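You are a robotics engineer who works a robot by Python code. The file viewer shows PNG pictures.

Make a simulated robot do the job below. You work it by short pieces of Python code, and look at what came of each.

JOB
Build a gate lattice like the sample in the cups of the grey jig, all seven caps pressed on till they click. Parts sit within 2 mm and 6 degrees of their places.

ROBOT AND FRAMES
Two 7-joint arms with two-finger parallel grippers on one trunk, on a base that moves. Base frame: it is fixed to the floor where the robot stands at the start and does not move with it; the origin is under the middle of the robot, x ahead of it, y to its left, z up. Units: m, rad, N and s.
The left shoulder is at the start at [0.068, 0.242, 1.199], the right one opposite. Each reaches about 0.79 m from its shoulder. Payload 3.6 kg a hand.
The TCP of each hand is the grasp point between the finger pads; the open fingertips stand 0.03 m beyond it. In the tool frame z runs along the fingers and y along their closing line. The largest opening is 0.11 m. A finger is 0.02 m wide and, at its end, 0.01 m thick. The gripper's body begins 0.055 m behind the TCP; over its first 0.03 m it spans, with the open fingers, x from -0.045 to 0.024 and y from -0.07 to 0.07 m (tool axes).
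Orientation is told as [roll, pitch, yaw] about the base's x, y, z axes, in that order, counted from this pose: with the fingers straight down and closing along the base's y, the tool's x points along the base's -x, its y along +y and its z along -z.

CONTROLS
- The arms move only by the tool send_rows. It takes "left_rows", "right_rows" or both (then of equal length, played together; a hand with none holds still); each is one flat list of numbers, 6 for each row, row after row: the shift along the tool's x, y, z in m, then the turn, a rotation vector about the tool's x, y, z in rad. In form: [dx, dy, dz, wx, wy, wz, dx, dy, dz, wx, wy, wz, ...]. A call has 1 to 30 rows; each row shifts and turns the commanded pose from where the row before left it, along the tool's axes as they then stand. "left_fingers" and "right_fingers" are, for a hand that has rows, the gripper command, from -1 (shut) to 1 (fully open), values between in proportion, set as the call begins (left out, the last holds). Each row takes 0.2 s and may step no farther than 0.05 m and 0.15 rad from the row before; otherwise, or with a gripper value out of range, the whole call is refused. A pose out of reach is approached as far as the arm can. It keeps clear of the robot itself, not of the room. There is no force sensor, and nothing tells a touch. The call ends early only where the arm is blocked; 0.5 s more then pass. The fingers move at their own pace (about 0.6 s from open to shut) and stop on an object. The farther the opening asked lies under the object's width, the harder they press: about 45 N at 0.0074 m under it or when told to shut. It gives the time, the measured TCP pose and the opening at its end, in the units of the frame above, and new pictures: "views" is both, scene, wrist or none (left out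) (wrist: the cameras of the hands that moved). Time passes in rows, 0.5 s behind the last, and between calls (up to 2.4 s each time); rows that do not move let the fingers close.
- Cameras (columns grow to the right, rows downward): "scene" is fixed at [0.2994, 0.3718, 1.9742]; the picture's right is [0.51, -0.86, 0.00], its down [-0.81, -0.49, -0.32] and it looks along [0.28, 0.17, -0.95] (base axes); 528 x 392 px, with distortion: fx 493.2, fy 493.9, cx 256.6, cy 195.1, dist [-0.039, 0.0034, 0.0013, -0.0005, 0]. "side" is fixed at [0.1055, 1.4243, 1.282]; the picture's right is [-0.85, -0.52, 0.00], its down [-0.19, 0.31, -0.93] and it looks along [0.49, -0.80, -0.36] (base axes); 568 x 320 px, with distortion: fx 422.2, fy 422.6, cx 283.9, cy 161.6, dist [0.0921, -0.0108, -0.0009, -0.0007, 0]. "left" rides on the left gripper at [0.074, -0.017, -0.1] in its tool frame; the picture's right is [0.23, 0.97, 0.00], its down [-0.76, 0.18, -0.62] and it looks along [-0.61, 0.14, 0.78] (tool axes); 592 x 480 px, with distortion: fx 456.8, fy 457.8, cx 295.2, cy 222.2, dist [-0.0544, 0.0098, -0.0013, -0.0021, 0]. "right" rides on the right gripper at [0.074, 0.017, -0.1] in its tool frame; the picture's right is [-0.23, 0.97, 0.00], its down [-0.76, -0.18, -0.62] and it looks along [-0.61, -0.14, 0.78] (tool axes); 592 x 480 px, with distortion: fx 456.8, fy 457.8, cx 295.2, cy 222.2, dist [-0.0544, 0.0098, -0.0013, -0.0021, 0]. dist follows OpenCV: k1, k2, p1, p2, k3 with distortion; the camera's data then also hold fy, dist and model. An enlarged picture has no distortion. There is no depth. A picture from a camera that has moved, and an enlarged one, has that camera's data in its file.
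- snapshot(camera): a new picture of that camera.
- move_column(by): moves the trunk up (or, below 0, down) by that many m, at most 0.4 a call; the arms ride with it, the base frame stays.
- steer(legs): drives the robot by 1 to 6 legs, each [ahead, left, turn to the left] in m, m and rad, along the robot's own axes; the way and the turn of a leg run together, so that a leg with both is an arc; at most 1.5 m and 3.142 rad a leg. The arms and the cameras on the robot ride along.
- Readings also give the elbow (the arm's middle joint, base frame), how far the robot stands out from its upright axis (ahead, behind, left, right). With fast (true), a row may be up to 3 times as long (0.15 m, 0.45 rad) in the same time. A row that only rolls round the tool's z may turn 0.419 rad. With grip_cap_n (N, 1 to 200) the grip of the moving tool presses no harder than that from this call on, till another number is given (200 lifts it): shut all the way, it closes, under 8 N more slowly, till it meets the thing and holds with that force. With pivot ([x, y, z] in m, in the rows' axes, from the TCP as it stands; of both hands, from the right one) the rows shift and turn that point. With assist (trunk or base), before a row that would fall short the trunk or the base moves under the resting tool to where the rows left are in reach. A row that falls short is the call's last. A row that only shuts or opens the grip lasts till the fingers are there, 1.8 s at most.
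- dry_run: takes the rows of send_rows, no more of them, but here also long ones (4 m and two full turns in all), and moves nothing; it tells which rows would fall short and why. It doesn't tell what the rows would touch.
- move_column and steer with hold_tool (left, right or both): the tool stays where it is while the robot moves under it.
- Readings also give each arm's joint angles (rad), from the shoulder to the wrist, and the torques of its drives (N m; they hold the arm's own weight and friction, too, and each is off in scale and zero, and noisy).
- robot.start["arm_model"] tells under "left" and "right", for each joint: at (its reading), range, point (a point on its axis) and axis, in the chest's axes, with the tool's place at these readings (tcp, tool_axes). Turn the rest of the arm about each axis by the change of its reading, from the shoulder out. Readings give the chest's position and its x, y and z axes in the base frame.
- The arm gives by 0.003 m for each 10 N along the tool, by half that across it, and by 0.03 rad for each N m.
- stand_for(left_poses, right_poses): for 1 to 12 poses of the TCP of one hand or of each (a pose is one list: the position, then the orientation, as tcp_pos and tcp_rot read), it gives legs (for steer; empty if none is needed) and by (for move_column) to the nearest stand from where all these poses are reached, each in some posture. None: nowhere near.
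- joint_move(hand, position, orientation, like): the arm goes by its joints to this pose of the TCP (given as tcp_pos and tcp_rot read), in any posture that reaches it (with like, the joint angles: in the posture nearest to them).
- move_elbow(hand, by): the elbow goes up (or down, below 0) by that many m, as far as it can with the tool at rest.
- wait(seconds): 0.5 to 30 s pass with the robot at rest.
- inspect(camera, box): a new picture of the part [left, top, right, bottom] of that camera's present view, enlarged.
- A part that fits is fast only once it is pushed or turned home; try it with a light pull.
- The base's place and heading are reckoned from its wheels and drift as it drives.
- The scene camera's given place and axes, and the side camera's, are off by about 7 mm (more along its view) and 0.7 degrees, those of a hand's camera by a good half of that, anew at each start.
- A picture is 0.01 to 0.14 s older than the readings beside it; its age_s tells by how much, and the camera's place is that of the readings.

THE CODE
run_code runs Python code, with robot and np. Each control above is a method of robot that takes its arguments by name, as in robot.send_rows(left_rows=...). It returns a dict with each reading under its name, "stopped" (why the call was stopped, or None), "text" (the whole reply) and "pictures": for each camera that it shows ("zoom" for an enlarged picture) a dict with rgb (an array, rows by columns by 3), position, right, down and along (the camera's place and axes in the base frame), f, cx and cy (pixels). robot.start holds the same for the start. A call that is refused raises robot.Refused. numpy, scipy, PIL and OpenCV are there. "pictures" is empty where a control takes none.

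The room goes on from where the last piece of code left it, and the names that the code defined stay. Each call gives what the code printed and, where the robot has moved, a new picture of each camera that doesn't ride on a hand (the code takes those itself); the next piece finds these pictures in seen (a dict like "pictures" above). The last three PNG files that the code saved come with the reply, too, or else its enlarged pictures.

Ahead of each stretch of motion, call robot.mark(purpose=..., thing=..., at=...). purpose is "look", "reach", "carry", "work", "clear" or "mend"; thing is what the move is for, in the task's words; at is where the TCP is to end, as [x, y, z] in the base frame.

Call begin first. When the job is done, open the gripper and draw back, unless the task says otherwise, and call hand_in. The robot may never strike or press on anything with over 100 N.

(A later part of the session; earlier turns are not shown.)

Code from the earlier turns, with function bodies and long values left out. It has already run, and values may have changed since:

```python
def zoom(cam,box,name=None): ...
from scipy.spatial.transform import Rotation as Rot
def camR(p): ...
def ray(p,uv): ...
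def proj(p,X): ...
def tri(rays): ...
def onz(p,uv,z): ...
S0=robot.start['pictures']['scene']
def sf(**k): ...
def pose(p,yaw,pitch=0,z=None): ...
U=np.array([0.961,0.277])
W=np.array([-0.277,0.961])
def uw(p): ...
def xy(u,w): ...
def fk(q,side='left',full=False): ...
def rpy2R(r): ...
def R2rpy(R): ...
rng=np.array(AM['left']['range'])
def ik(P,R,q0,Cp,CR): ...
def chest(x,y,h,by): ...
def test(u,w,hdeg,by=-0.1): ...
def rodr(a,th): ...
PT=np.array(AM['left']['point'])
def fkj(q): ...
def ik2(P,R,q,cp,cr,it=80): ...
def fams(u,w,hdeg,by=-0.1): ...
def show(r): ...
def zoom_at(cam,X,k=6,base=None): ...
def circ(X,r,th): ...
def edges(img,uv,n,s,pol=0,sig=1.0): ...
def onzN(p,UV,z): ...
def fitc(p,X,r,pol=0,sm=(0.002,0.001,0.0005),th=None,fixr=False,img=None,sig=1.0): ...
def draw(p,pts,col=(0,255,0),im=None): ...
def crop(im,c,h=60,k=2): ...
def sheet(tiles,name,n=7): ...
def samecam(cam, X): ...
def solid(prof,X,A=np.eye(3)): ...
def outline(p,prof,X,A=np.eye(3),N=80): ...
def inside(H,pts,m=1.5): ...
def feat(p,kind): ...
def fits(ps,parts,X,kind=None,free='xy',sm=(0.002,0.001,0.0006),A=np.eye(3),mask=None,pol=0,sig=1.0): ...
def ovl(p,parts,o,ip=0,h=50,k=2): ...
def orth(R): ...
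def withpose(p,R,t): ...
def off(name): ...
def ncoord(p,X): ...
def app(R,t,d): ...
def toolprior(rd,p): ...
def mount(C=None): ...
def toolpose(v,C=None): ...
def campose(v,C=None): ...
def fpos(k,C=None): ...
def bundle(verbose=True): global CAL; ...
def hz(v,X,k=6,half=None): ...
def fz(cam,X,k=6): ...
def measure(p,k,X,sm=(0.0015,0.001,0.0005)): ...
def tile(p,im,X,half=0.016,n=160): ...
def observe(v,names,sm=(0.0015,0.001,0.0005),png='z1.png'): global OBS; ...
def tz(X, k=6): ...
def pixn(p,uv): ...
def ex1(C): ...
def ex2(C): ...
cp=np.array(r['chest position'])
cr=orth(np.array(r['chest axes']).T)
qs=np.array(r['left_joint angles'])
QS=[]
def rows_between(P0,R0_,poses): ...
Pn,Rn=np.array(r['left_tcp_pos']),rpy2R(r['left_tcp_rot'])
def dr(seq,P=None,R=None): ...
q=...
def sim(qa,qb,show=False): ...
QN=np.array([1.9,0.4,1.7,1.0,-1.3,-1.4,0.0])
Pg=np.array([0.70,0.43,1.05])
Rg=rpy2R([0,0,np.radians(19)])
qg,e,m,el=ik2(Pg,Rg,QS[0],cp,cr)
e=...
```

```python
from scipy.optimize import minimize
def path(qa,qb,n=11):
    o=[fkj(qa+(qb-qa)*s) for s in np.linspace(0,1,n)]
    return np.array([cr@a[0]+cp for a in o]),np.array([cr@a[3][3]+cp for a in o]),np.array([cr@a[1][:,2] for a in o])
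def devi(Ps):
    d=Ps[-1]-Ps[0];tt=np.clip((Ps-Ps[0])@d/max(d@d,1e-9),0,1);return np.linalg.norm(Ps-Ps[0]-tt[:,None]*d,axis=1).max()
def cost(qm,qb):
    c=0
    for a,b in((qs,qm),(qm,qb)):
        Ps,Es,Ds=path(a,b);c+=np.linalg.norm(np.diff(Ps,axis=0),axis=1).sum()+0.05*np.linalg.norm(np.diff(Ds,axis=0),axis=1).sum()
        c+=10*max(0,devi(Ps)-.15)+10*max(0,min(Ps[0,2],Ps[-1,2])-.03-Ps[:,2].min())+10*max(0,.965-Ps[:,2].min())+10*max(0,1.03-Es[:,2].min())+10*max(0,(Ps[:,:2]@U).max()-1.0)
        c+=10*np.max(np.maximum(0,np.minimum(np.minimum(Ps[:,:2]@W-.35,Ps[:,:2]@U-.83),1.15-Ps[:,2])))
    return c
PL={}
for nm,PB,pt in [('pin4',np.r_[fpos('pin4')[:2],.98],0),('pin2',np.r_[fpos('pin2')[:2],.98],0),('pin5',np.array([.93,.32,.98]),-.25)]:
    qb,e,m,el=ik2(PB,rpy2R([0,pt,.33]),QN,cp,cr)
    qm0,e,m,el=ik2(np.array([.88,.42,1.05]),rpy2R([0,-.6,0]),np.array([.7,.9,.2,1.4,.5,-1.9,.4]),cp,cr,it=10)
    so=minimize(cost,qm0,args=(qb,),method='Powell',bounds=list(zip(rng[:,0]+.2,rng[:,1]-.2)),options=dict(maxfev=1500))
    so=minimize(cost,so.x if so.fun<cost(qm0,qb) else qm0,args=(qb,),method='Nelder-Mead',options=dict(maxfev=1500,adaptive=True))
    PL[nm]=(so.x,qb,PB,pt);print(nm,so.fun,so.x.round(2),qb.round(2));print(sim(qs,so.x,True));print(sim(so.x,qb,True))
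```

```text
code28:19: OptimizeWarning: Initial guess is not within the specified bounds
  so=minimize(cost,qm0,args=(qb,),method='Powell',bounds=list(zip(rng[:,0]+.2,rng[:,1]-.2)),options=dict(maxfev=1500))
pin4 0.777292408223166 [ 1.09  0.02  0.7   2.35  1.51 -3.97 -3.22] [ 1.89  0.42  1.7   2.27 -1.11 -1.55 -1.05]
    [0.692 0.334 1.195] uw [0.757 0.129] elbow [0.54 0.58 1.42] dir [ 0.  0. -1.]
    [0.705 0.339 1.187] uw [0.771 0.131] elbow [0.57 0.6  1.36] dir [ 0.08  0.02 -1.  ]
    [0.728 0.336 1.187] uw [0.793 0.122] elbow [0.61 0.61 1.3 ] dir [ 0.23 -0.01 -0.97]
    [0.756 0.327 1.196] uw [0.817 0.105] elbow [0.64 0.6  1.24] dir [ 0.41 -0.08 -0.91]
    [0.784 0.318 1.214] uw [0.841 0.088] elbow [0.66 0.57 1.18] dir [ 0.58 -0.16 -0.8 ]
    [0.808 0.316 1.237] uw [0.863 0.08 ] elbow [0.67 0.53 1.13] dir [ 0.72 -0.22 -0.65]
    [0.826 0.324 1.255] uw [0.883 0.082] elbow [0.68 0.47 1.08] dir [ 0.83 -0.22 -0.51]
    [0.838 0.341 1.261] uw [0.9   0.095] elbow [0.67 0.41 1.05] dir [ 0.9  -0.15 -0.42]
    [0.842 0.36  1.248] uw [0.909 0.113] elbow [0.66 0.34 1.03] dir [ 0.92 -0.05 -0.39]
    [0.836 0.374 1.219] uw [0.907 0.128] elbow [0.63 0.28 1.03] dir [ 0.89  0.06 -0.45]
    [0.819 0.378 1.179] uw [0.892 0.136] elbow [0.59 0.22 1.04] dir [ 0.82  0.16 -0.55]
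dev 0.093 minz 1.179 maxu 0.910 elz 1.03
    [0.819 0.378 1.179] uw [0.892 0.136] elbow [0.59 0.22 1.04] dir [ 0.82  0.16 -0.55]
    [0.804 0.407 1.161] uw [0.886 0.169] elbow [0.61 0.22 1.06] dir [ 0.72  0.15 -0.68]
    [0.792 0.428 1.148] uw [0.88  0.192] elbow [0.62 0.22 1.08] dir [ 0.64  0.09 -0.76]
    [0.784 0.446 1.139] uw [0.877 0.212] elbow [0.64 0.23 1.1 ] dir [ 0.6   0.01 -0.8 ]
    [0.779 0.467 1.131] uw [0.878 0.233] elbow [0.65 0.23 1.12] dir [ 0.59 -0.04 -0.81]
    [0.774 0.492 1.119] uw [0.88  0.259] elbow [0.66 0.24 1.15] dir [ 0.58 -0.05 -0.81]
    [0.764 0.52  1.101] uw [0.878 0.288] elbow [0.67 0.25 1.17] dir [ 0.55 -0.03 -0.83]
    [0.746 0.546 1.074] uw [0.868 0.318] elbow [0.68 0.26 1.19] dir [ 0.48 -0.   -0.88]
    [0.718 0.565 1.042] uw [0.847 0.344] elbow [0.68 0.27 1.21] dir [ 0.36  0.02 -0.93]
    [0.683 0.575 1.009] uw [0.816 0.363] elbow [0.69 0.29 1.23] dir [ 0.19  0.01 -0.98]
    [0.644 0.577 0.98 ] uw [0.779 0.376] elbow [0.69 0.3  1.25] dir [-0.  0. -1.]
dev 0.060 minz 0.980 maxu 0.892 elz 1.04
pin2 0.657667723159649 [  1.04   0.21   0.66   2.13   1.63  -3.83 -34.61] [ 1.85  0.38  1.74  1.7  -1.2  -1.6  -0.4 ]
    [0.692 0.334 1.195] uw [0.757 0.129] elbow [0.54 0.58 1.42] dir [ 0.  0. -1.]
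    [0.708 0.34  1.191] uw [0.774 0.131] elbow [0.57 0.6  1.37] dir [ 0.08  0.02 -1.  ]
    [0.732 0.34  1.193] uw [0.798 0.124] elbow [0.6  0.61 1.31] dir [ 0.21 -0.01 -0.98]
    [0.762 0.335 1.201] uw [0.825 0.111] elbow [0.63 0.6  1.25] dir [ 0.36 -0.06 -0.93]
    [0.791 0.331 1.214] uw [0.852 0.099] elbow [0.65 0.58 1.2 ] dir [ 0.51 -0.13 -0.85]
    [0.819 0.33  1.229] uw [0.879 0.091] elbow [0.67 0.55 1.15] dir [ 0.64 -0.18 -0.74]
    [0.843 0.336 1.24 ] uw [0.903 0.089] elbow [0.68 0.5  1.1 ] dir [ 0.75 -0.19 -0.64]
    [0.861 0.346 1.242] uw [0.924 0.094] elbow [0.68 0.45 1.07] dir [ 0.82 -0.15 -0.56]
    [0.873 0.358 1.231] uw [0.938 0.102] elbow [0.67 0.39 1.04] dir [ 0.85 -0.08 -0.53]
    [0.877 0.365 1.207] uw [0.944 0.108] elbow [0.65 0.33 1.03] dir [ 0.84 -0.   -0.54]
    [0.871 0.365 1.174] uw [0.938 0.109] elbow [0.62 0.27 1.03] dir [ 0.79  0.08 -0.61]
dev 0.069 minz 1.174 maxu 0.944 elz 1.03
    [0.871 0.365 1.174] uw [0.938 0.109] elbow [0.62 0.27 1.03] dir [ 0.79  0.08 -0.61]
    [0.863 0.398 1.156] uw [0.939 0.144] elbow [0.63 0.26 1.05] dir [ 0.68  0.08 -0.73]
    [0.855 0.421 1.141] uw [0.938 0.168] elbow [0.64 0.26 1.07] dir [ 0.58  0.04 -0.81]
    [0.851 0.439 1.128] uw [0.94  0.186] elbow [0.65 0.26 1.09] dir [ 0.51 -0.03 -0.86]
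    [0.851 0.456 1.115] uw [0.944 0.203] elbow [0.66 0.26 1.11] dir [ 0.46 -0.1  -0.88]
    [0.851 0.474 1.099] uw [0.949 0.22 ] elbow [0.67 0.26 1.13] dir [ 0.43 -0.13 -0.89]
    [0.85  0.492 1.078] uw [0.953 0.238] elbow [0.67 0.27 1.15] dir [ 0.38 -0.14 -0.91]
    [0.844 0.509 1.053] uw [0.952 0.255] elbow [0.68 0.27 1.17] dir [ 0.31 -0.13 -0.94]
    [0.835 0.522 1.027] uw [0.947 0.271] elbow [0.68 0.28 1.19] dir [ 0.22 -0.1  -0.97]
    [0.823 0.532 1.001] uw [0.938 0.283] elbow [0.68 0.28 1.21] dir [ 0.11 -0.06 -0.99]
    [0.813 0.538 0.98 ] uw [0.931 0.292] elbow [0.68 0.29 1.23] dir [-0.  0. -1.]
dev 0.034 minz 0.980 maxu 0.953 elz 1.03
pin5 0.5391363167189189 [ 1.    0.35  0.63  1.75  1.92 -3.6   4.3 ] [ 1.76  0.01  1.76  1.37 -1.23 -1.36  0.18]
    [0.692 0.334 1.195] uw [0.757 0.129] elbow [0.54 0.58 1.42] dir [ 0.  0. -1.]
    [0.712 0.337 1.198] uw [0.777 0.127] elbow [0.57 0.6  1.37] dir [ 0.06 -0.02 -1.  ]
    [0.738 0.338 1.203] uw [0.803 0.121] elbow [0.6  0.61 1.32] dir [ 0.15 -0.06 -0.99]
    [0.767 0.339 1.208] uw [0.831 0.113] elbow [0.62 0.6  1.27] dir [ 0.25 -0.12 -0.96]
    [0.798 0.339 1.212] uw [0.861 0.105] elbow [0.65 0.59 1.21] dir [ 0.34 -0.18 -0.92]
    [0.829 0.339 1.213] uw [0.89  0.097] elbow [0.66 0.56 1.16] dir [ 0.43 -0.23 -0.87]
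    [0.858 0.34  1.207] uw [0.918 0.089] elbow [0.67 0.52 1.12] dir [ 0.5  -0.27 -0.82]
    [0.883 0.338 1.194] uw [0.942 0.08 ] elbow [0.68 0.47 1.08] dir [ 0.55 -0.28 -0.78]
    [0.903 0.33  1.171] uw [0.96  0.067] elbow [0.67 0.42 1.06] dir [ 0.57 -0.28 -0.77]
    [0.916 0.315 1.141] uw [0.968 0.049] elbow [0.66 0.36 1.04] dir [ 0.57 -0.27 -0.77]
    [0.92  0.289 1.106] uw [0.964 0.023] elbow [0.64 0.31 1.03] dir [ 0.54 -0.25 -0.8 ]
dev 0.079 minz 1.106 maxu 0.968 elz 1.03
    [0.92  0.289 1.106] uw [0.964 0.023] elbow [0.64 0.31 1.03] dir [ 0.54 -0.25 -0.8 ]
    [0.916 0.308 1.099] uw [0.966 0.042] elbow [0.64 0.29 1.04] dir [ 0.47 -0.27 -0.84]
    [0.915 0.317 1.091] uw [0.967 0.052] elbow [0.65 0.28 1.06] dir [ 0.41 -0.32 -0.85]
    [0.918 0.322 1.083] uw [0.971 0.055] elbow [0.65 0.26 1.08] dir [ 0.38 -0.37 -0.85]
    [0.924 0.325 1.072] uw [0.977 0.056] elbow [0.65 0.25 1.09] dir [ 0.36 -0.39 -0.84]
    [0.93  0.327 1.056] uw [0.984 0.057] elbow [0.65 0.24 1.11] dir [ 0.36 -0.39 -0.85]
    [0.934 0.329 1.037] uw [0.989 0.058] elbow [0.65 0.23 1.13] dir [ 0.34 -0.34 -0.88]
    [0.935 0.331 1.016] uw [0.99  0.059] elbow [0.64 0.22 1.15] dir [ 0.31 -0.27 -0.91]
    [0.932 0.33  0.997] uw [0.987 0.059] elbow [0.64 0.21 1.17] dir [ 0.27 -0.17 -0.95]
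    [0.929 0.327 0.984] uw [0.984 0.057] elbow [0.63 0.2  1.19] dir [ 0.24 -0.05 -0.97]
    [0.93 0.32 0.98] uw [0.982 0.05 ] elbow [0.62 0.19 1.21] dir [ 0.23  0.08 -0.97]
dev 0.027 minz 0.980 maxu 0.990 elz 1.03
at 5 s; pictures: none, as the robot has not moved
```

```python
def full(x,qb): return np.r_[np.clip(x,rng[:6,0]+.12,rng[:6,1]-.12),(qs[6]+qb[6])/2]
PL={}
for nm,PB,pt in [('pin4',np.r_[fpos('pin4')[:2],.98],0),('pin2',np.r_[fpos('pin2')[:2],.98],0),('pin5',np.array([.93,.32,.98]),-.25)]:
    qb,e,m,el=ik2(PB,rpy2R([0,pt,.33]),QN,cp,cr);best=None
    for x0 in ([1.0,.5,.5,1.7,.9,-2.6],[.8,.8,0.1,1.5,.5,-2.3]):
        so=minimize(lambda x:cost(full(x,qb),qb)+0.1*np.abs(full(x,qb)[:6]-x).sum(),x0,method='Nelder-Mead',options=dict(maxfev=900,adaptive=True,initial_simplex=np.vstack([x0,np.array(x0)+.25*np.eye(6)])))
        if best is None or so.fun<best.fun: best=so
    qm=full(best.x,qb);PL[nm]=(qm,qb,PB,pt);print(nm,best.fun,qm.round(2),qb.round(2));print(sim(qs,qm,nm!='pin5'));print(sim(qm,qb,nm!='pin5'))
```

```text
pin4 1.0402160317642044 [ 1.24 -0.28  0.84  2.39  0.64 -2.74 -0.16] [ 1.89  0.42  1.7   2.27 -1.11 -1.55 -1.05]
    [0.692 0.334 1.195] uw [0.757 0.129] elbow [0.54 0.58 1.42] dir [ 0.  0. -1.]
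    [0.712 0.319 1.19 ] uw [0.773 0.109] elbow [0.58 0.6  1.35] dir [ 0.13 -0.09 -0.99]
    [0.736 0.295 1.199] uw [0.789 0.08 ] elbow [0.61 0.61 1.29] dir [ 0.29 -0.24 -0.93]
    [0.759 0.271 1.223] uw [0.804 0.05 ] elbow [0.65 0.59 1.22] dir [ 0.45 -0.41 -0.79]
    [0.779 0.256 1.257] uw [0.819 0.03 ] elbow [0.67 0.55 1.15] dir [ 0.59 -0.54 -0.6 ]
    [0.796 0.256 1.29 ] uw [0.836 0.025] elbow [0.68 0.49 1.1 ] dir [ 0.7  -0.6  -0.39]
    [0.812 0.269 1.308] uw [0.855 0.034] elbow [0.68 0.42 1.07] dir [ 0.79 -0.57 -0.23]
    [0.825 0.286 1.302] uw [0.872 0.047] elbow [0.66 0.35 1.05] dir [ 0.86 -0.49 -0.16]
    [0.829 0.293 1.27 ] uw [0.878 0.052] elbow [0.63 0.27 1.04] dir [ 0.88 -0.42 -0.22]
    [0.818 0.28  1.218] uw [0.863 0.043] elbow [0.59 0.2  1.05] dir [ 0.84 -0.39 -0.38]
    [0.782 0.248 1.159] uw [0.82  0.022] elbow [0.53 0.15 1.08] dir [ 0.7  -0.42 -0.58]
dev 0.153 minz 1.159 maxu 0.878 elz 1.04
    [0.782 0.248 1.159] uw [0.82  0.022] elbow [0.53 0.15 1.08] dir [ 0.7  -0.42 -0.58]
    [0.799 0.296 1.159] uw [0.85  0.063] elbow [0.55 0.15 1.09] dir [ 0.74 -0.31 -0.6 ]
    [0.809 0.346 1.156] uw [0.873 0.108] elbow [0.58 0.16 1.11] dir [ 0.76 -0.21 -0.62]
    [0.811 0.396 1.147] uw [0.89  0.156] elbow [0.6  0.17 1.13] dir [ 0.75 -0.1  -0.66]
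    [0.805 0.444 1.133] uw [0.897 0.204] elbow [0.62 0.19 1.15] dir [ 0.71 -0.   -0.7 ]
    [0.791 0.488 1.113] uw [0.896 0.25 ] elbow [0.63 0.2  1.16] dir [ 0.64  0.07 -0.76]
    [0.77  0.524 1.089] uw [0.885 0.29 ] elbow [0.65 0.22 1.18] dir [ 0.54  0.12 -0.83]
    [0.743 0.552 1.062] uw [0.867 0.324] elbow [0.66 0.24 1.2 ] dir [ 0.42  0.14 -0.9 ]
    [0.711 0.569 1.033] uw [0.841 0.35 ] elbow [0.67 0.26 1.22] dir [ 0.29  0.12 -0.95]
    [0.678 0.577 1.006] uw [0.811 0.367] elbow [0.68 0.28 1.23] dir [ 0.14  0.07 -0.99]
    [0.644 0.577 0.98 ] uw [0.779 0.376] elbow [0.69 0.3  1.25] dir [-0.  0. -1.]
dev 0.116 minz 0.980 maxu 0.898 elz 1.08
pin2 0.8216053621344103 [ 1.04  0.2   0.67  2.15  0.78 -2.74  0.17] [ 1.85  0.38  1.74  1.7  -1.2  -1.6  -0.4 ]
    [0.692 0.334 1.195] uw [0.757 0.129] elbow [0.54 0.58 1.42] dir [ 0.  0. -1.]
    [0.718 0.328 1.193] uw [0.781 0.116] elbow [0.57 0.6  1.37] dir [ 0.14 -0.05 -0.99]
    [0.748 0.315 1.199] uw [0.806 0.095] elbow [0.6  0.61 1.31] dir [ 0.29 -0.14 -0.95]
    [0.778 0.301 1.215] uw [0.831 0.073] elbow [0.63 0.6  1.25] dir [ 0.45 -0.24 -0.86]
    [0.806 0.291 1.237] uw [0.855 0.057] elbow [0.65 0.58 1.2 ] dir [ 0.6  -0.34 -0.73]
    [0.831 0.292 1.26 ] uw [0.879 0.05 ] elbow [0.67 0.55 1.15] dir [ 0.72 -0.38 -0.58]
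    [0.852 0.302 1.274] uw [0.902 0.054] elbow [0.68 0.5  1.1 ] dir [ 0.81 -0.37 -0.46]
    [0.868 0.319 1.274] uw [0.922 0.066] elbow [0.68 0.45 1.07] dir [ 0.87 -0.31 -0.39]
    [0.877 0.334 1.254] uw [0.936 0.078] elbow [0.67 0.39 1.04] dir [ 0.89 -0.22 -0.41]
    [0.877 0.342 1.216] uw [0.937 0.085] elbow [0.65 0.33 1.03] dir [ 0.85 -0.14 -0.5 ]
    [0.861 0.335 1.166] uw [0.92  0.083] elbow [0.62 0.27 1.03] dir [ 0.76 -0.09 -0.65]
dev 0.112 minz 1.166 maxu 0.938 elz 1.03
    [0.861 0.335 1.166] uw [0.92  0.083] elbow [0.62 0.27 1.03] dir [ 0.76 -0.09 -0.65]
    [0.873 0.379 1.168] uw [0.944 0.123] elbow [0.63 0.26 1.05] dir [ 0.75 -0.03 -0.66]
    [0.879 0.422 1.163] uw [0.962 0.162] elbow [0.64 0.26 1.07] dir [ 0.72  0.03 -0.69]
    [0.88  0.462 1.151] uw [0.973 0.2  ] elbow [0.65 0.26 1.09] dir [ 0.67  0.07 -0.73]
    [0.876 0.496 1.132] uw [0.979 0.234] elbow [0.66 0.26 1.11] dir [ 0.61  0.1  -0.79]
    [0.868 0.523 1.108] uw [0.979 0.262] elbow [0.67 0.26 1.13] dir [ 0.53  0.12 -0.84]
    [0.857 0.541 1.08 ] uw [0.974 0.283] elbow [0.67 0.27 1.15] dir [ 0.43  0.11 -0.9 ]
    [0.845 0.551 1.052] uw [0.964 0.296] elbow [0.68 0.27 1.17] dir [ 0.32  0.09 -0.94]
    [0.832 0.553 1.025] uw [0.953 0.301] elbow [0.68 0.28 1.19] dir [ 0.21  0.06 -0.98]
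    [0.821 0.549 1.001] uw [0.941 0.3  ] elbow [0.68 0.28 1.21] dir [ 0.1   0.03 -0.99]
    [0.813 0.538 0.98 ] uw [0.931 0.292] elbow [0.68 0.29 1.23] dir [-0.  0. -1.]
dev 0.093 minz 0.980 maxu 0.980 elz 1.03
pin5 0.6701072903988299 [ 1.04  0.17  0.62  1.85  0.85 -2.74  0.45] [ 1.76  0.01  1.76  1.37 -1.23 -1.36  0.18]
dev 0.118 minz 1.108 maxu 0.963 elz 1.03
dev 0.067 minz 0.980 maxu 1.000 elz 1.03
at 5 s; pictures: none, as the robot has not moved
```

```python
qm,qb,PB,pt=PL['pin2'];p,R,J,ps=fkj(qm);Pm=cr@p+cp;Rm_=cr@R
robot.mark(purpose='reach',thing='first pin',at=PB.tolist())
try:
    r=robot.joint_move(hand='left',position=Pm.tolist(),orientation=R2rpy(Rm_).tolist(),like=qm.tolist());print(r['text'])
    if r['stopped'] is None and np.abs(np.array(r['left_joint angles'])-qm).max()<0.6:
        r=robot.joint_move(hand='left',position=PB.tolist(),orientation=[0,0,.33],like=qb.tolist());print(r['text'])
except robot.Refused as e: print('refused',e)
```

```text
refused it found no way there; nothing moved
at 5 s; pictures: scene, side
```

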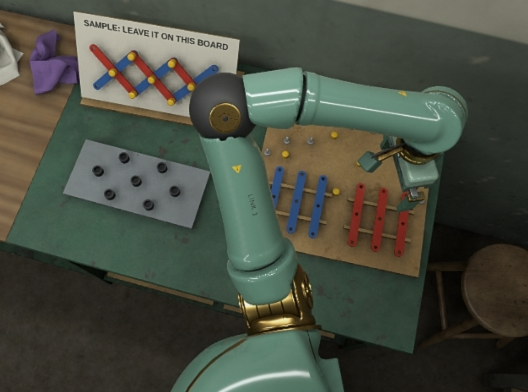

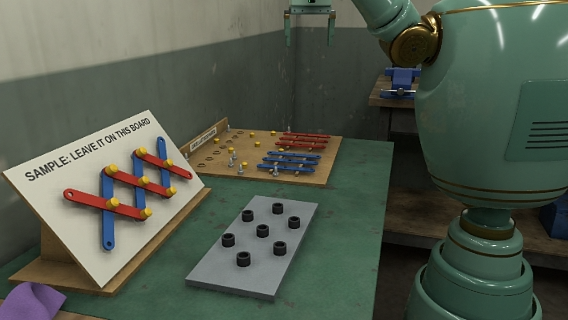

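```python
lo=rng[:6,0]+.3;hi=rng[:6,1]-.3
def full2(x,qb,l6): l=lo.copy();l[5]=l6;h=hi.copy();h[3]=1.8;return np.r_[np.clip(x,l,h),(qs[6]+qb[6])/2]
PL={}
for l6 in (-2.4,-2.1):
  for nm,PB,pt in [('pin2',np.r_[fpos('pin2')[:2],.98],0),('pin5',np.array([.93,.32,.98]),-.25)]:
    qb,e,m,el=ik2(PB,rpy2R([0,pt,.33]),QN,cp,cr);best=None
    for x0 in ([1.0,.4,.5,1.7,.6,-2.2],):
        so=minimize(lambda x:cost(full2(x,qb,l6),qb)+0.1*np.abs(full2(x,qb,l6)[:6]-x).sum(),x0,method='Nelder-Mead',options=dict(maxfev=1200,adaptive=True,initial_simplex=np.vstack([x0,np.array(x0)+.25*np.eye(6)])))
        if best is None or so.fun<best.fun: best=so
    qm=full2(best.x,qb,l6);PL[nm,l6]=(qm,qb,PB,pt);p,R,J,ps=fkj(qm);print(l6,nm,best.fun,qm.round(2),cr@p+cp,cr@R[:,2]);print('  ',sim(qs,qm));print('  ',sim(qm,qb))
    print(robot.dry_run(left_rows=rows_between(Pn,Rn,[(cr@p+cp,cr@R)]))['text'])
```

```text
-2.4 pin2 0.9279002012428792 [ 1.06  0.25  0.38  1.8   0.08 -2.4   0.17] [0.9027 0.3153 1.1677] [ 0.6797  0.3654 -0.636 ]
   dev 0.090 minz 1.168 maxu 1.001 elz 1.04
   dev 0.129 minz 0.980 maxu 1.000 elz 1.04
every row is in reach
-2.4 pin5 0.7517307824439641 [ 1.08  0.06  0.61  1.8   0.36 -2.4   0.45] [0.8975 0.2392 1.1026] [ 0.6    -0.0802 -0.7959]
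   dev 0.144 minz 1.103 maxu 0.984 elz 1.03
   dev 0.069 minz 0.980 maxu 1.000 elz 1.04
every row is in reach
-2.1 pin2 0.9906615275881132 [ 1.06  0.11  0.4   1.8  -0.23 -2.1   0.17] [0.9038 0.2811 1.1695] [ 0.7502  0.3603 -0.5545]
   dev 0.099 minz 1.169 maxu 1.002 elz 1.03
   dev 0.129 minz 0.980 maxu 1.000 elz 1.03
every row is in reach
-2.1 pin5 0.8770133231414509 [ 1.12 -0.1   0.81  1.8   0.7  -2.1   0.45] [0.8922 0.1284 1.1215] [ 0.5529 -0.6653 -0.5017]
   dev 0.151 minz 1.121 maxu 0.950 elz 1.03
   dev 0.053 minz 0.980 maxu 1.001 elz 1.04
every row is in reach
at 5 s; pictures: scene, side
```

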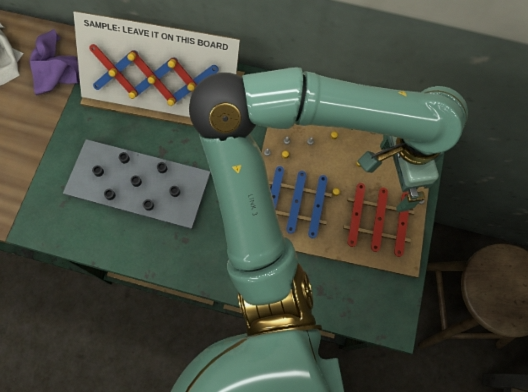

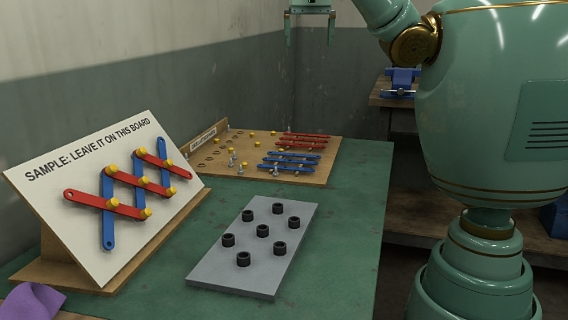

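```python
qm,qb,PB,pt=PL['pin2',-2.1];p,R,J,ps=fkj(qm);Pm=cr@p+cp;Rm_=cr@R
robot.mark(purpose='reach',thing='first pin',at=PB.tolist())
try:
    r=robot.joint_move(hand='left',position=Pm.tolist(),orientation=R2rpy(Rm_).tolist(),like=qm.tolist());print(r['text'])
    if r['stopped'] is None and np.abs(np.array(r['left_joint angles'])-qm).max()<0.6:
        r=robot.joint_move(hand='left',position=PB.tolist(),orientation=[0,0,.33],like=qb.tolist());print(r['text'])
except robot.Refused as e: print('refused',e)
```

```text
t: 7.3
left_tcp_pos: [0.9041, 0.2817, 1.1701]
left_tcp_rot: [0.81, -0.633, -0.607]
left_opening: 0.1098
left_joint angles: [-0.419, 2.159, 0.452, 1.799, 1.688, -1.915, 1.74]
left_joint torques: [9.3, 8.82, 4.85, -3.57, -0.59, -0.34, -0.02]
left_elbow: [0.6656, 0.4812, 1.3385]
right_tcp_pos: [0.2411, -0.0978, 1.2001]
right_tcp_rot: [0.0, 0.002, -0.854]
right_opening: 0.11
right_joint angles: [2.391, 0.888, -1.656, 2.147, -1.689, 2.114, -2.585]
right_joint torques: [9.11, -3.46, 6.3, -1.93, 0.0, -0.2, -0.03]
right_elbow: [-0.0281, -0.1941, 1.3353]
trunk travel left (down, up): [-0.314, 0.449]
robot x, y, heading: [0.1651, 0.2907, -0.855]
stands out: [0.545, 0.28, 0.609, 0.53]
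chest position: [0.1992, 0.2564, 1.2001]
chest axes: [[0.6508, -0.747, -0.1358], [0.754, 0.6568, 0.0001], [0.0892, -0.1025, 0.9907]]
at 7 s; pictures: scene, side
```

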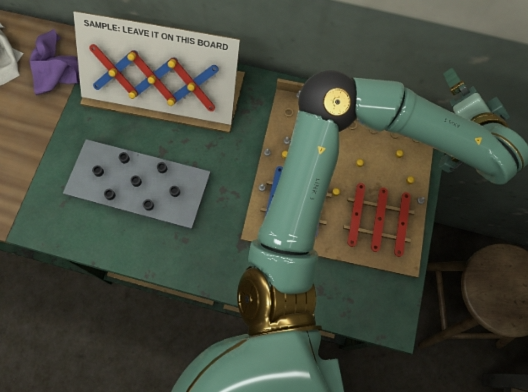

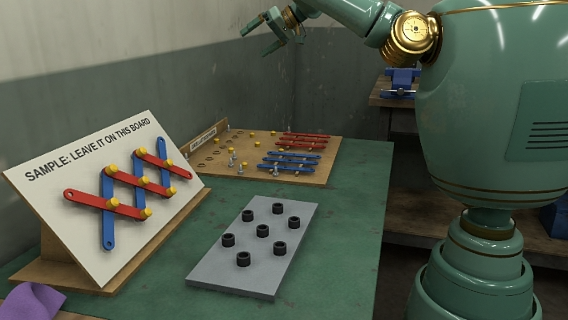

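```python
qs=np.array(r['left_joint angles']);Pn=np.array(r['left_tcp_pos']);Rn=rpy2R(r['left_tcp_rot'])
res=[]
for PB in ([.98,.325,.98],[.95,.25,1.0],[.99,.25,1.05],[.9,.5,1.0],[.9,.6,.98],[.99,.2,1.15],[1.0,.1,1.1],[.85,.55,1.1],[.95,.4,1.1]):
  for pt in (0,-.3,-.7):
    for br,QQ in enumerate((QN,np.array([1.8,.4,1.7,1.0,1.0,1.5,2.2]))):
        yaw=np.arctan2(PB[1]-.4,PB[0]-.395)
        qb,e,m,el=ik2(np.array(PB),rpy2R([0,pt,yaw]),QQ,cp,cr,it=40)
        if e<1e-3 and qb[2]>1:
            Ps,Es,Ds=path(qs,qb,15);res.append((devi(Ps),PB,pt,br,qb.round(2),(Ps[:,:2]@U).max(),Ps[:,2].min()))
res.sort(key=lambda a:a[0])
for a in res[:12]: print('%.3f'%a[0],*a[1:5],'maxu %.2f minz %.2f'%a[5:])
```

```text
0.395 [0.85, 0.55, 1.1] -0.7 0 [ 2.01  0.18  1.56  2.06 -0.78 -1.29 -0.91] maxu 0.99 minz 1.10
0.401 [0.85, 0.55, 1.1] -0.3 0 [ 2.05  0.3   1.5   1.75 -1.2  -1.54 -0.46] maxu 1.00 minz 1.09
0.412 [0.85, 0.55, 1.1] 0 0 [ 2.1   0.44  1.53  1.45 -1.38 -1.8  -0.15] maxu 1.01 minz 1.08
0.432 [0.95, 0.4, 1.1] -0.7 0 [ 1.97  0.03  1.66  1.72 -0.88 -1.21 -0.75] maxu 1.07 minz 1.08
0.452 [0.95, 0.4, 1.1] -0.3 0 [ 2.    0.19  1.62  1.35 -1.23 -1.55 -0.25] maxu 1.07 minz 1.05
0.456 [0.99, 0.2, 1.15] -0.7 0 [ 1.98 -0.1   1.65  1.29 -1.04 -1.24 -0.43] maxu 1.13 minz 1.05
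0.457 [1.0, 0.1, 1.1] -0.7 0 [ 1.85 -0.08  1.68  0.99 -1.05 -1.14 -0.32] maxu 1.15 minz 0.99
0.469 [0.99, 0.25, 1.05] -0.7 0 [ 1.86 -0.06  1.78  1.43 -0.89 -1.08 -0.68] maxu 1.12 minz 1.01
0.473 [0.95, 0.25, 1.0] -0.7 0 [ 1.85 -0.14  1.92  1.62 -0.75 -1.   -0.93] maxu 1.09 minz 0.98
0.476 [1.0, 0.1, 1.1] -0.7 1 [ 1.84 -0.08  1.66  0.99  1.49  1.15  2.2 ] maxu 1.17 minz 1.04
0.483 [0.9, 0.5, 1.0] -0.7 0 [ 1.84  0.18  1.83  1.91 -0.58 -1.15 -1.03] maxu 1.03 minz 1.00
0.487 [0.95, 0.4, 1.1] 0 0 [ 2.03  0.39  1.7   0.93 -1.36 -1.89  0.16] maxu 1.05 minz 1.02
at 7 s; pictures: none, as the robot has not moved
```

```python
U2=np.array([np.cos(np.radians(16.9)),np.sin(np.radians(16.9))])
Rsc,tsc=campose('scene');S0c=withpose(S0,Rsc,tsc)
tb=[onz(S0c,u,0.853) for u in [(8,242),(413,352),(450,110)]];print(tb)
e=tb[0]-tb[1];U2=np.array([e[1],-e[0]])/np.linalg.norm(e[:2]);W2=np.array([-U2[1],U2[0]]);ue=tb[0][:2]@U2
print(U2,'edge',ue,'robot gap',ue-np.array([.1651,.2907])@U2,'w',np.array([.1651,.2907])@W2,'back',tb[2][:2]@U2)
CRb=Rot.from_euler('z',0.855).as_matrix()@cr;CPb=Rot.from_euler('z',0.855).as_matrix()@(cp-[.1651,.2907,0])
def chest2(gap,w,hd,by):
    b=(ue-gap)*U2+w*W2;Rz=Rot.from_euler('z',np.radians(hd)).as_matrix();return np.r_[b,by]+Rz@CPb,Rz@CRb
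def need_tilt(P,sh,yaw):
    for t in np.arange(0,1,.05):
        if np.linalg.norm(P-0.19*rpy2R([0,-t,yaw])[:,2]-sh)<0.578: return t
    return 9
def ev(gap,w,hd,by,verbose=False):
    c,R=chest2(gap,w,hd,by);sh=c+R@PT[1];q=np.array([.66,2.29,-1.65,2.22,1.79,-.54,1.17]);out=[]
    tl={k:need_tilt(np.r_[fpos(k)[:2],.905],sh,.33) for k in('pin0','pin5','cap2','cap4')}
    for k,y,pt in [('pin4',19,0),('pin0',19,tl['pin0']),('cap2',19,tl['cap2']),('pin5',19,tl['pin5']),('pin6',0,0),('bar5_1',19,0),('bar2_1',19,0),('bar0_1',19,0),('cup6',-29,0),('cup5',19,0),('cup3',19,0),('cup2',19,0),('cup0',61,0),('cup0',-29,0),('cup1',50,tl['pin5']),('cup4',50,tl['pin0'])]:
        q,e,m,el=ik2(np.r_[fpos(k)[:2],.93 if k[:3]=='cup' else .905],rpy2R([0,-pt,np.radians(y)]),q,c,R,it=40);out.append(m-e*20)
        if verbose: print('  ',k,y,pt,'err %.3f m %.2f'%(e,m),q.round(2),el.round(2))
    return tl,np.array(out)
for hd in (-30,-20,-10):
  for by in (0,-.1):
    for w in (0.14,0.22):
        tl,o=ev(0.25,w,hd,by);print(hd,by,w,{k:round(v,2) for k,v in tl.items()},o.round(2))
```

```text
[array([0.2126, 1.02  , 0.853 ]), array([0.4974, 0.0934, 0.853 ]), array([1.0916, 0.2758, 0.853 ])]
[0.9559 0.2938] edge 0.5029391038148046 robot gap 0.2597168544348094 w 0.22936311256724662 back 1.1245006859164968
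-30 0 0.14 {'pin0': np.float64(0.1), 'pin5': np.float64(0.4), 'cap2': np.float64(0.05), 'cap4': np.float64(0.0)} [0.48 1.03 1.08 1.15 0.95 0.77 0.86 0.55 0.14 0.1  0.16 0.08 0.22 0.18 0.15 0.23]
-30 0 0.22 {'pin0': np.float64(0.05), 'pin5': np.float64(0.75), 'cap2': np.float64(0.2), 'cap4': np.float64(0.0)} [0.63 1.04 1.18 0.98 0.95 0.77 0.92 0.77 0.15 0.12 0.17 0.09 0.17 0.13 0.44 0.26]
-30 -0.1 0.14 {'pin0': np.float64(0.05), 'pin5': np.float64(0.3), 'cap2': np.float64(0.0), 'cap4': np.float64(0.0)} [ 0.3   0.86  0.79  0.99  0.67  0.69  0.7   0.42 -0.94 -2.14  0.   -0.61  0.16  0.16  0.02  0.06]
-30 -0.1 0.22 {'pin0': np.float64(0.0), 'pin5': np.float64(0.6), 'cap2': np.float64(0.15), 'cap4': np.float64(0.0)} [ 0.45  0.76  0.93  0.84  0.64  0.66  0.69  0.68 -0.37 -2.78 -0.93 -1.61  0.03  0.   -0.68  0.05]
-20 0 0.14 {'pin0': np.float64(0.2), 'pin5': np.float64(0.7), 'cap2': np.float64(0.25), 'cap4': np.float64(0.0)} [0.72 1.21 1.12 0.89 0.94 0.84 0.99 0.84 0.29 0.2  0.33 0.23 0.4  0.35 0.22 0.37]
-20 0 0.22 {'pin0': np.float64(0.2), 'pin5': 9, 'cap2': np.float64(0.4), 'cap4': np.float64(0.2)} [ 1.    1.15  0.96 -4.33  0.61  0.83  0.91  1.07  0.36  0.21  0.31  0.21  0.35  0.3  -8.5   0.31]
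-20 -0.1 0.14 {'pin0': np.float64(0.15), 'pin5': np.float64(0.55), 'cap2': np.float64(0.2), 'cap4': np.float64(0.0)} [0.54 0.97 0.97 0.85 0.64 0.67 0.69 0.7  0.18 0.01 0.19 0.08 0.32 0.32 0.1  0.23]
-20 -0.1 0.22 {'pin0': np.float64(0.15), 'pin5': 9, 'cap2': np.float64(0.35), 'cap4': np.float64(0.15)} [  0.7    0.06  -0.66 -26.6  -17.96 -17.58 -15.34 -14.73 -12.61   0.42   0.95   1.03   0.91   0.97   0.01   0.73]
-10 0 0.14 {'pin0': np.float64(0.4), 'pin5': 9, 'cap2': np.float64(0.5), 'cap4': np.float64(0.25)} [ 1.01  1.18  0.91 -4.56  0.6   0.87  1.01  1.03  0.54  0.38  0.52  0.41  0.55  0.59 -6.86  0.45]
-10 0 0.22 {'pin0': np.float64(0.4), 'pin5': 9, 'cap2': np.float64(0.75), 'cap4': np.float64(0.6)} [  0.98   1.06   0.75  -5.35  -0.15 -31.02 -24.12 -22.3  -19.1  -17.99 -18.54 -17.65 -18.4  -18.4  -17.95 -22.17]
-10 -0.1 0.14 {'pin0': np.float64(0.3), 'pin5': 9, 'cap2': np.float64(0.4), 'cap4': np.float64(0.15)} [  0.7    0.02  -1.84 -22.46 -17.22 -16.68 -14.94 -14.61 -12.66 -10.71   0.87   1.04   0.96   1.01  -5.83   0.48]
-10 -0.1 0.22 {'pin0': np.float64(0.35), 'pin5': 9, 'cap2': np.float64(0.6), 'cap4': np.float64(0.45)} [  0.52  -0.04  -3.64 -20.7  -18.74 -17.55 -15.43 -14.75 -11.94 -16.32   0.14   0.06   0.15   0.15   0.21   0.49]
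at 7 s; pictures: none, as the robot has not moved
```

```python
cp=np.array([0.1998,0.257,1.2005])
q=QN.copy()
for k,y,pt in [('pin2',19,0),('pin4',19,0),('pin0',19,-.15),('pin5',19,-.3),('cap2',19,0),('cap4',0,0),('pin6',0,0),('bar5_1',19,0),('bar4_1',19,0),('bar3_1',19,0),('bar2_1',19,0),('bar0_1',19,0),('cup6',-29,0),('cup5',19,0),('cup3',19,0),('cup2',19,0),('cup0',61,0),('cup0',-29,0),('cup1',50,-.3),('cup4',50,-.3)]:
    q,e,m,el=ik2(np.r_[fpos(k)[:2],.92],rpy2R([0,pt,np.radians(y)]),q,cp,cr);print(k,y,pt,'err %.3f m %.2f'%(e,m),q.round(2),el.round(2))
def swivel(P,R,q,sgn,n=60):
    out=[];d=None
    for i in range(n):
        p,Rr,J,ps=fkj(q);nv=np.linalg.svd(J)[2][-1]
        if d is None: d=nv*np.sign(nv[2])*sgn
        else: d=nv*np.sign(nv@d)
        q=q+d*0.12
        for _ in range(4):
            p,Rr,J,ps=fkj(q);q=q+np.linalg.pinv(J)@np.r_[cr.T@(P-cp)-p,Rot.from_matrix(cr.T@R@Rr.T).as_rotvec()]
        out.append((q.copy(),cr@ps[3]+cp))
    return out
H=np.array([.90,.45,1.03]);RH=rpy2R([0,-.5,.1])
qo,e,m,el=ik2(H,RH,np.array([1.2,1.3,-1.1,1.5,1.7,-1.6,1.4]),cp,cr);print(qo,e,el,sim(qs,qo))
qb2=ik2(np.r_[fpos('pin2')[:2],.98],rpy2R([0,0,.33]),QN,cp,cr)[0]
for q,el in swivel(H,RH,qo,1,44)[::3]: print(q.round(2),el.round(2),sim(q,qb2),'|',sim(qs,q)[:9])
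```

```text
pin2 19 0 err 0.000 m 0.70 [ 1.73  0.41  1.86  1.66 -1.13 -1.51 -0.44] [0.69 0.29 1.2 ]
pin4 19 0 err 0.000 m 0.66 [ 1.77  0.47  1.9   2.23 -0.96 -1.48 -1.1 ] [0.69 0.31 1.21]
pin0 19 -0.15 err 0.000 m 0.71 [ 1.62  0.76  1.86  1.08 -1.11 -1.45 -0.27] [0.71 0.4  1.17]
pin5 19 -0.3 err 0.000 m 0.70 [ 1.56  0.3   1.71  0.82 -1.18 -1.3   0.42] [0.67 0.26 1.15]
cap2 19 0 err 0.000 m 0.80 [ 1.57  0.52  1.76  0.86 -1.06 -1.68  0.3 ] [0.7  0.33 1.16]
cap4 0 0 err 0.000 m 0.52 [ 1.62  0.12  1.76  1.27 -1.05 -1.64 -0.05] [0.64 0.21 1.17]
pin6 0 0 err 0.000 m 0.20 [ 1.84 -0.2   2.04  1.58 -1.34 -1.34 -0.09] [0.57 0.14 1.23]
bar5_1 19 0 err 0.000 m 0.15 [ 2.09 -0.25  2.31  1.94 -1.48 -1.01 -0.02] [0.54 0.14 1.29]
bar4_1 19 0 err 0.000 m 0.20 [ 2.1  -0.2   2.28  2.08 -1.38 -0.99 -0.26] [0.56 0.15 1.3 ]
bar3_1 19 0 err 0.000 m 0.28 [ 2.08 -0.12  2.22  2.2  -1.27 -1.02 -0.5 ] [0.58 0.17 1.3 ]
bar2_1 19 0 err 0.000 m 0.46 [ 1.99  0.06  2.08  2.32 -1.11 -1.16 -0.85] [0.63 0.2  1.27]
bar0_1 19 0 err 0.000 m 0.61 [ 1.9   0.38  1.95  2.32 -1.02 -1.32 -1.16] [0.68 0.29 1.24]
cup6 -29 0 err 0.000 m 0.65 [ 1.76  1.16  1.83  1.97 -1.02 -1.52 -2.35] [0.68 0.52 1.2 ]
cup5 19 0 err 0.000 m 0.92 [ 1.96  1.38  1.65  1.9  -1.08 -1.48 -1.67] [0.65 0.58 1.2 ]
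cup3 19 0 err 0.000 m 0.96 [ 1.98  1.47  1.61  1.59 -1.16 -1.5  -1.43] [0.63 0.6  1.2 ]
cup2 19 0 err 0.000 m 0.90 [ 1.96  1.66  1.57  1.46 -1.11 -1.57 -1.47] [0.59 0.64 1.18]
cup0 61 0 err 0.000 m 0.76 [ 1.95  1.81  1.57  1.04 -1.17 -1.6  -0.44] [0.55 0.67 1.17]
cup0 -29 0 err 0.000 m 0.76 [ 1.98  1.81  1.53  1.04 -1.15 -1.61 -2.01] [0.55 0.67 1.17]
cup1 50 -0.3 err 0.000 m 0.95 [ 1.99  1.53  1.61  1.49 -0.9  -1.39 -1.  ] [0.62 0.62 1.19]
cup4 50 -0.3 err 0.000 m 0.89 [ 2.02  1.24  1.67  1.89 -0.84 -1.33 -1.17] [0.67 0.55 1.22]
[ 1.1409  1.8414 -1.1505  1.811   1.6199 -1.3497  1.4578] 1.4993470744275541e-16 [0.5988 0.635  1.2388] dev 0.088 minz 1.030 maxu 1.008 elz 1.24
[ 1.05  1.85 -1.09  1.81  1.62 -1.31  1.46] [0.6  0.63 1.25] dev 0.548 minz 0.980 maxu 1.025 elz 1.19 | dev 0.080
[ 0.77  1.91 -0.91  1.81  1.64 -1.19  1.45] [0.6  0.62 1.27] dev 0.536 minz 0.980 maxu 1.024 elz 1.18 | dev 0.057
[ 0.5   2.   -0.77  1.81  1.67 -1.01  1.43] [0.6  0.61 1.31] dev 0.535 minz 0.980 maxu 1.022 elz 1.16 | dev 0.031
[ 0.26  2.13 -0.71  1.81  1.71 -0.8   1.4 ] [0.6  0.58 1.35] dev 0.546 minz 0.980 maxu 1.015 elz 1.15 | dev 0.010
[ 0.05  2.27 -0.7   1.81  1.8  -0.57  1.33] [0.61 0.54 1.38] dev 0.560 minz 0.980 maxu 1.003 elz 1.15 | dev 0.029
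[-0.1   2.39 -0.73  1.81  1.95 -0.36  1.2 ] [0.61 0.49 1.4 ] dev 0.569 minz 0.980 maxu 1.002 elz 1.15 | dev 0.055
[-0.2   2.47 -0.76  1.81  2.17 -0.24  0.98] [0.62 0.47 1.41] dev 0.573 minz 0.980 maxu 1.005 elz 1.15 | dev 0.077
[-0.25  2.52 -0.78  1.81  2.43 -0.18  0.75] [0.62 0.45 1.41] dev 0.572 minz 0.980 maxu 1.010 elz 1.15 | dev 0.096
[-0.29  2.54 -0.79  1.81  2.68 -0.15  0.5 ] [0.62 0.44 1.41] dev 0.569 minz 0.980 maxu 1.015 elz 1.15 | dev 0.115
[-0.31  2.56 -0.81  1.81  2.94 -0.14  0.25] [0.62 0.43 1.41] dev 0.565 minz 0.980 maxu 1.020 elz 1.15 | dev 0.133
[-0.33  2.58 -0.82  1.81  3.21 -0.13  0.01] [0.62 0.42 1.41] dev 0.561 minz 0.980 maxu 1.025 elz 1.15 | dev 0.150
[-0.36  2.6  -0.83  1.81  3.47 -0.14 -0.23] [0.62 0.41 1.41] dev 0.557 minz 0.980 maxu 1.029 elz 1.15 | dev 0.167
[-0.39  2.62 -0.84  1.81  3.74 -0.16 -0.47] [0.62 0.4  1.41] dev 0.552 minz 0.980 maxu 1.034 elz 1.14 | dev 0.183
[-0.42  2.65 -0.86  1.81  4.01 -0.19 -0.7 ] [0.62 0.39 1.41] dev 0.548 minz 0.980 maxu 1.037 elz 1.14 | dev 0.199
[-0.48  2.69 -0.89  1.81  4.29 -0.26 -0.89] [0.62 0.37 1.41] dev 0.543 minz 0.980 maxu 1.040 elz 1.14 | dev 0.214
at 7 s; pictures: none, as the robot has not moved
```

```python
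for H,pt,yw_ in (([.92,.42,1.03],-.5,.05),([.93,.40,1.0],-.35,0.0)):
    H=np.array(H);RH=rpy2R([0,pt,yw_])
    qo,e,m,el=ik2(H,RH,np.array([1.2,1.3,-1.1,1.5,1.7,-1.6,1.4]),cp,cr);print(H,pt,qo,e,el,sim(qs,qo))
    for q,el in swivel(H,RH,qo,-1 if swivel(H,RH,qo,1,5)[-1][1][2]>el[2] else 1,48)[::3]: print(q.round(2),el.round(2),sim(q,qb2),'|',sim(qs,q)[:9])
```

```text
[0.92 0.42 1.03] -0.5 [ 1.1291  1.7306 -1.0843  1.7266  1.6203 -1.4044  1.4223] 2.1536749177966475e-16 [0.6215 0.6156 1.2224] dev 0.095 minz 1.030 maxu 1.015 elz 1.22
[ 1.22  1.72 -1.16  1.73  1.62 -1.42  1.42] [0.62 0.62 1.22] dev 0.549 minz 0.980 maxu 1.032 elz 1.20 | dev 0.101
[ 1.49  1.71 -1.39  1.73  1.61 -1.48  1.43] [0.62 0.62 1.21] dev 0.576 minz 0.980 maxu 1.031 elz 1.21 | dev 0.119
[ 1.76  1.71 -1.62  1.73  1.6  -1.52  1.43] [0.62 0.62 1.2 ] dev 0.605 minz 0.980 maxu 1.033 elz 1.20 | dev 0.135
[ 2.03  1.72 -1.85  1.73  1.59 -1.57  1.43] [0.62 0.62 1.18] dev 0.634 minz 0.980 maxu 1.037 elz 1.18 | dev 0.152
[ 2.31  1.73 -2.08  1.73  1.58 -1.63  1.43] [0.62 0.62 1.17] dev 0.662 minz 0.980 maxu 1.041 elz 1.17 | dev 0.170
[ 2.58  1.77 -2.3   1.73  1.57 -1.7   1.43] [0.62 0.61 1.15] dev 0.686 minz 0.980 maxu 1.047 elz 1.15 | dev 0.192
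[ 2.86  1.84 -2.48  1.73  1.55 -1.82  1.43] [0.62 0.61 1.13] dev 0.700 minz 0.980 maxu 1.055 elz 1.13 | dev 0.223
[ 3.12  1.96 -2.59  1.73  1.51 -1.99  1.42] [0.62 0.59 1.09] dev 0.695 minz 0.980 maxu 1.061 elz 1.09 | dev 0.269
[ 3.34  2.12 -2.61  1.73  1.45 -2.21  1.39] [0.62 0.55 1.05] dev 0.674 minz 0.980 maxu 1.060 elz 1.05 | dev 0.334
[ 3.53  2.31 -2.56  1.73  1.36 -2.43  1.34] [0.62 0.51 1.01] dev 0.646 minz 0.980 maxu 1.052 elz 1.01 | dev 0.405
[ 3.7   2.48 -2.47  1.73  1.21 -2.57  1.21] [0.63 0.45 0.99] dev 0.619 minz 0.980 maxu 1.037 elz 0.99 | dev 0.477
[ 3.84  2.62 -2.39  1.73  1.   -2.6   1.02] [0.63 0.4  0.99] dev 0.601 minz 0.980 maxu 1.022 elz 0.99 | dev 0.536
[ 3.95  2.72 -2.31  1.73  0.77 -2.54  0.82] [0.63 0.36 1.  ] dev 0.590 minz 0.980 maxu 1.015 elz 0.99 | dev 0.582
[ 4.06  2.8  -2.23  1.73  0.54 -2.45  0.61] [0.63 0.32 1.01] dev 0.582 minz 0.980 maxu 1.009 elz 0.99 | dev 0.622
[ 4.17  2.87 -2.14  1.73  0.32 -2.34  0.4 ] [0.63 0.29 1.02] dev 0.576 minz 0.978 maxu 1.002 elz 1.00 | dev 0.658
[ 4.28  2.93 -2.05  1.73  0.1  -2.2   0.2 ] [0.63 0.26 1.05] dev 0.569 minz 0.947 maxu 1.000 elz 1.00 | dev 0.692
[0.93 0.4  1.  ] -0.35 [ 1.1193  1.5909 -1.0576  1.5452  1.755  -1.4987  1.2975] 3.0151152281816394e-16 [0.6458 0.5881 1.1992] dev 0.114 minz 1.000 maxu 1.022 elz 1.20
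[ 1.21  1.59 -1.14  1.55  1.75 -1.5   1.3 ] [0.65 0.59 1.2 ] dev 0.535 minz 0.980 maxu 1.047 elz 1.19 | dev 0.119
[ 1.46  1.59 -1.39  1.55  1.75 -1.51  1.3 ] [0.65 0.59 1.2 ] dev 0.569 minz 0.980 maxu 1.042 elz 1.20 | dev 0.133
[ 1.72  1.59 -1.65  1.55  1.75 -1.51  1.3 ] [0.65 0.59 1.2 ] dev 0.604 minz 0.980 maxu 1.040 elz 1.20 | dev 0.146
[ 1.98  1.59 -1.9   1.55  1.75 -1.52  1.3 ] [0.65 0.59 1.19] dev 0.638 minz 0.980 maxu 1.040 elz 1.19 | dev 0.159
[ 2.23  1.59 -2.15  1.55  1.75 -1.53  1.3 ] [0.65 0.59 1.19] dev 0.671 minz 0.980 maxu 1.044 elz 1.19 | dev 0.170
[ 2.49  1.6  -2.4   1.55  1.74 -1.54  1.3 ] [0.65 0.59 1.19] dev 0.701 minz 0.980 maxu 1.048 elz 1.19 | dev 0.181
[ 2.76  1.61 -2.64  1.55  1.74 -1.56  1.31] [0.65 0.59 1.19] dev 0.728 minz 0.980 maxu 1.054 elz 1.19 | dev 0.193
[ 3.02  1.65 -2.87  1.55  1.72 -1.61  1.32] [0.64 0.59 1.18] dev 0.745 minz 0.980 maxu 1.062 elz 1.18 | dev 0.212
[ 3.25  1.78 -2.94  1.55  1.66 -1.8   1.34] [0.64 0.58 1.14] dev 0.733 minz 0.980 maxu 1.076 elz 1.14 | dev 0.257
[ 3.4   1.97 -2.87  1.55  1.59 -2.04  1.35] [0.64 0.56 1.09] dev 0.701 minz 0.980 maxu 1.084 elz 1.09 | dev 0.322
[ 3.53  2.16 -2.77  1.55  1.51 -2.29  1.34] [0.64 0.52 1.05] dev 0.666 minz 0.980 maxu 1.079 elz 1.05 | dev 0.395
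[ 3.67  2.34 -2.65  1.55  1.39 -2.5   1.3 ] [0.64 0.48 1.02] dev 0.632 minz 0.980 maxu 1.064 elz 1.02 | dev 0.469
[ 3.81  2.51 -2.52  1.55  1.2  -2.62  1.18] [0.64 0.42 1.  ] dev 0.604 minz 0.980 maxu 1.046 elz 1.00 | dev 0.539
[ 3.92  2.63 -2.41  1.55  0.97 -2.62  1.  ] [0.64 0.38 1.  ] dev 0.587 minz 0.980 maxu 1.030 elz 1.00 | dev 0.595
[ 4.02  2.72 -2.32  1.55  0.73 -2.56  0.8 ] [0.64 0.34 1.01] dev 0.576 minz 0.980 maxu 1.021 elz 1.00 | dev 0.639
[ 4.12  2.8  -2.22  1.55  0.49 -2.46  0.6 ] [0.64 0.31 1.02] dev 0.569 minz 0.968 maxu 1.014 elz 1.00 | dev 0.677
at 7 s; pictures: none, as the robot has not moved
```

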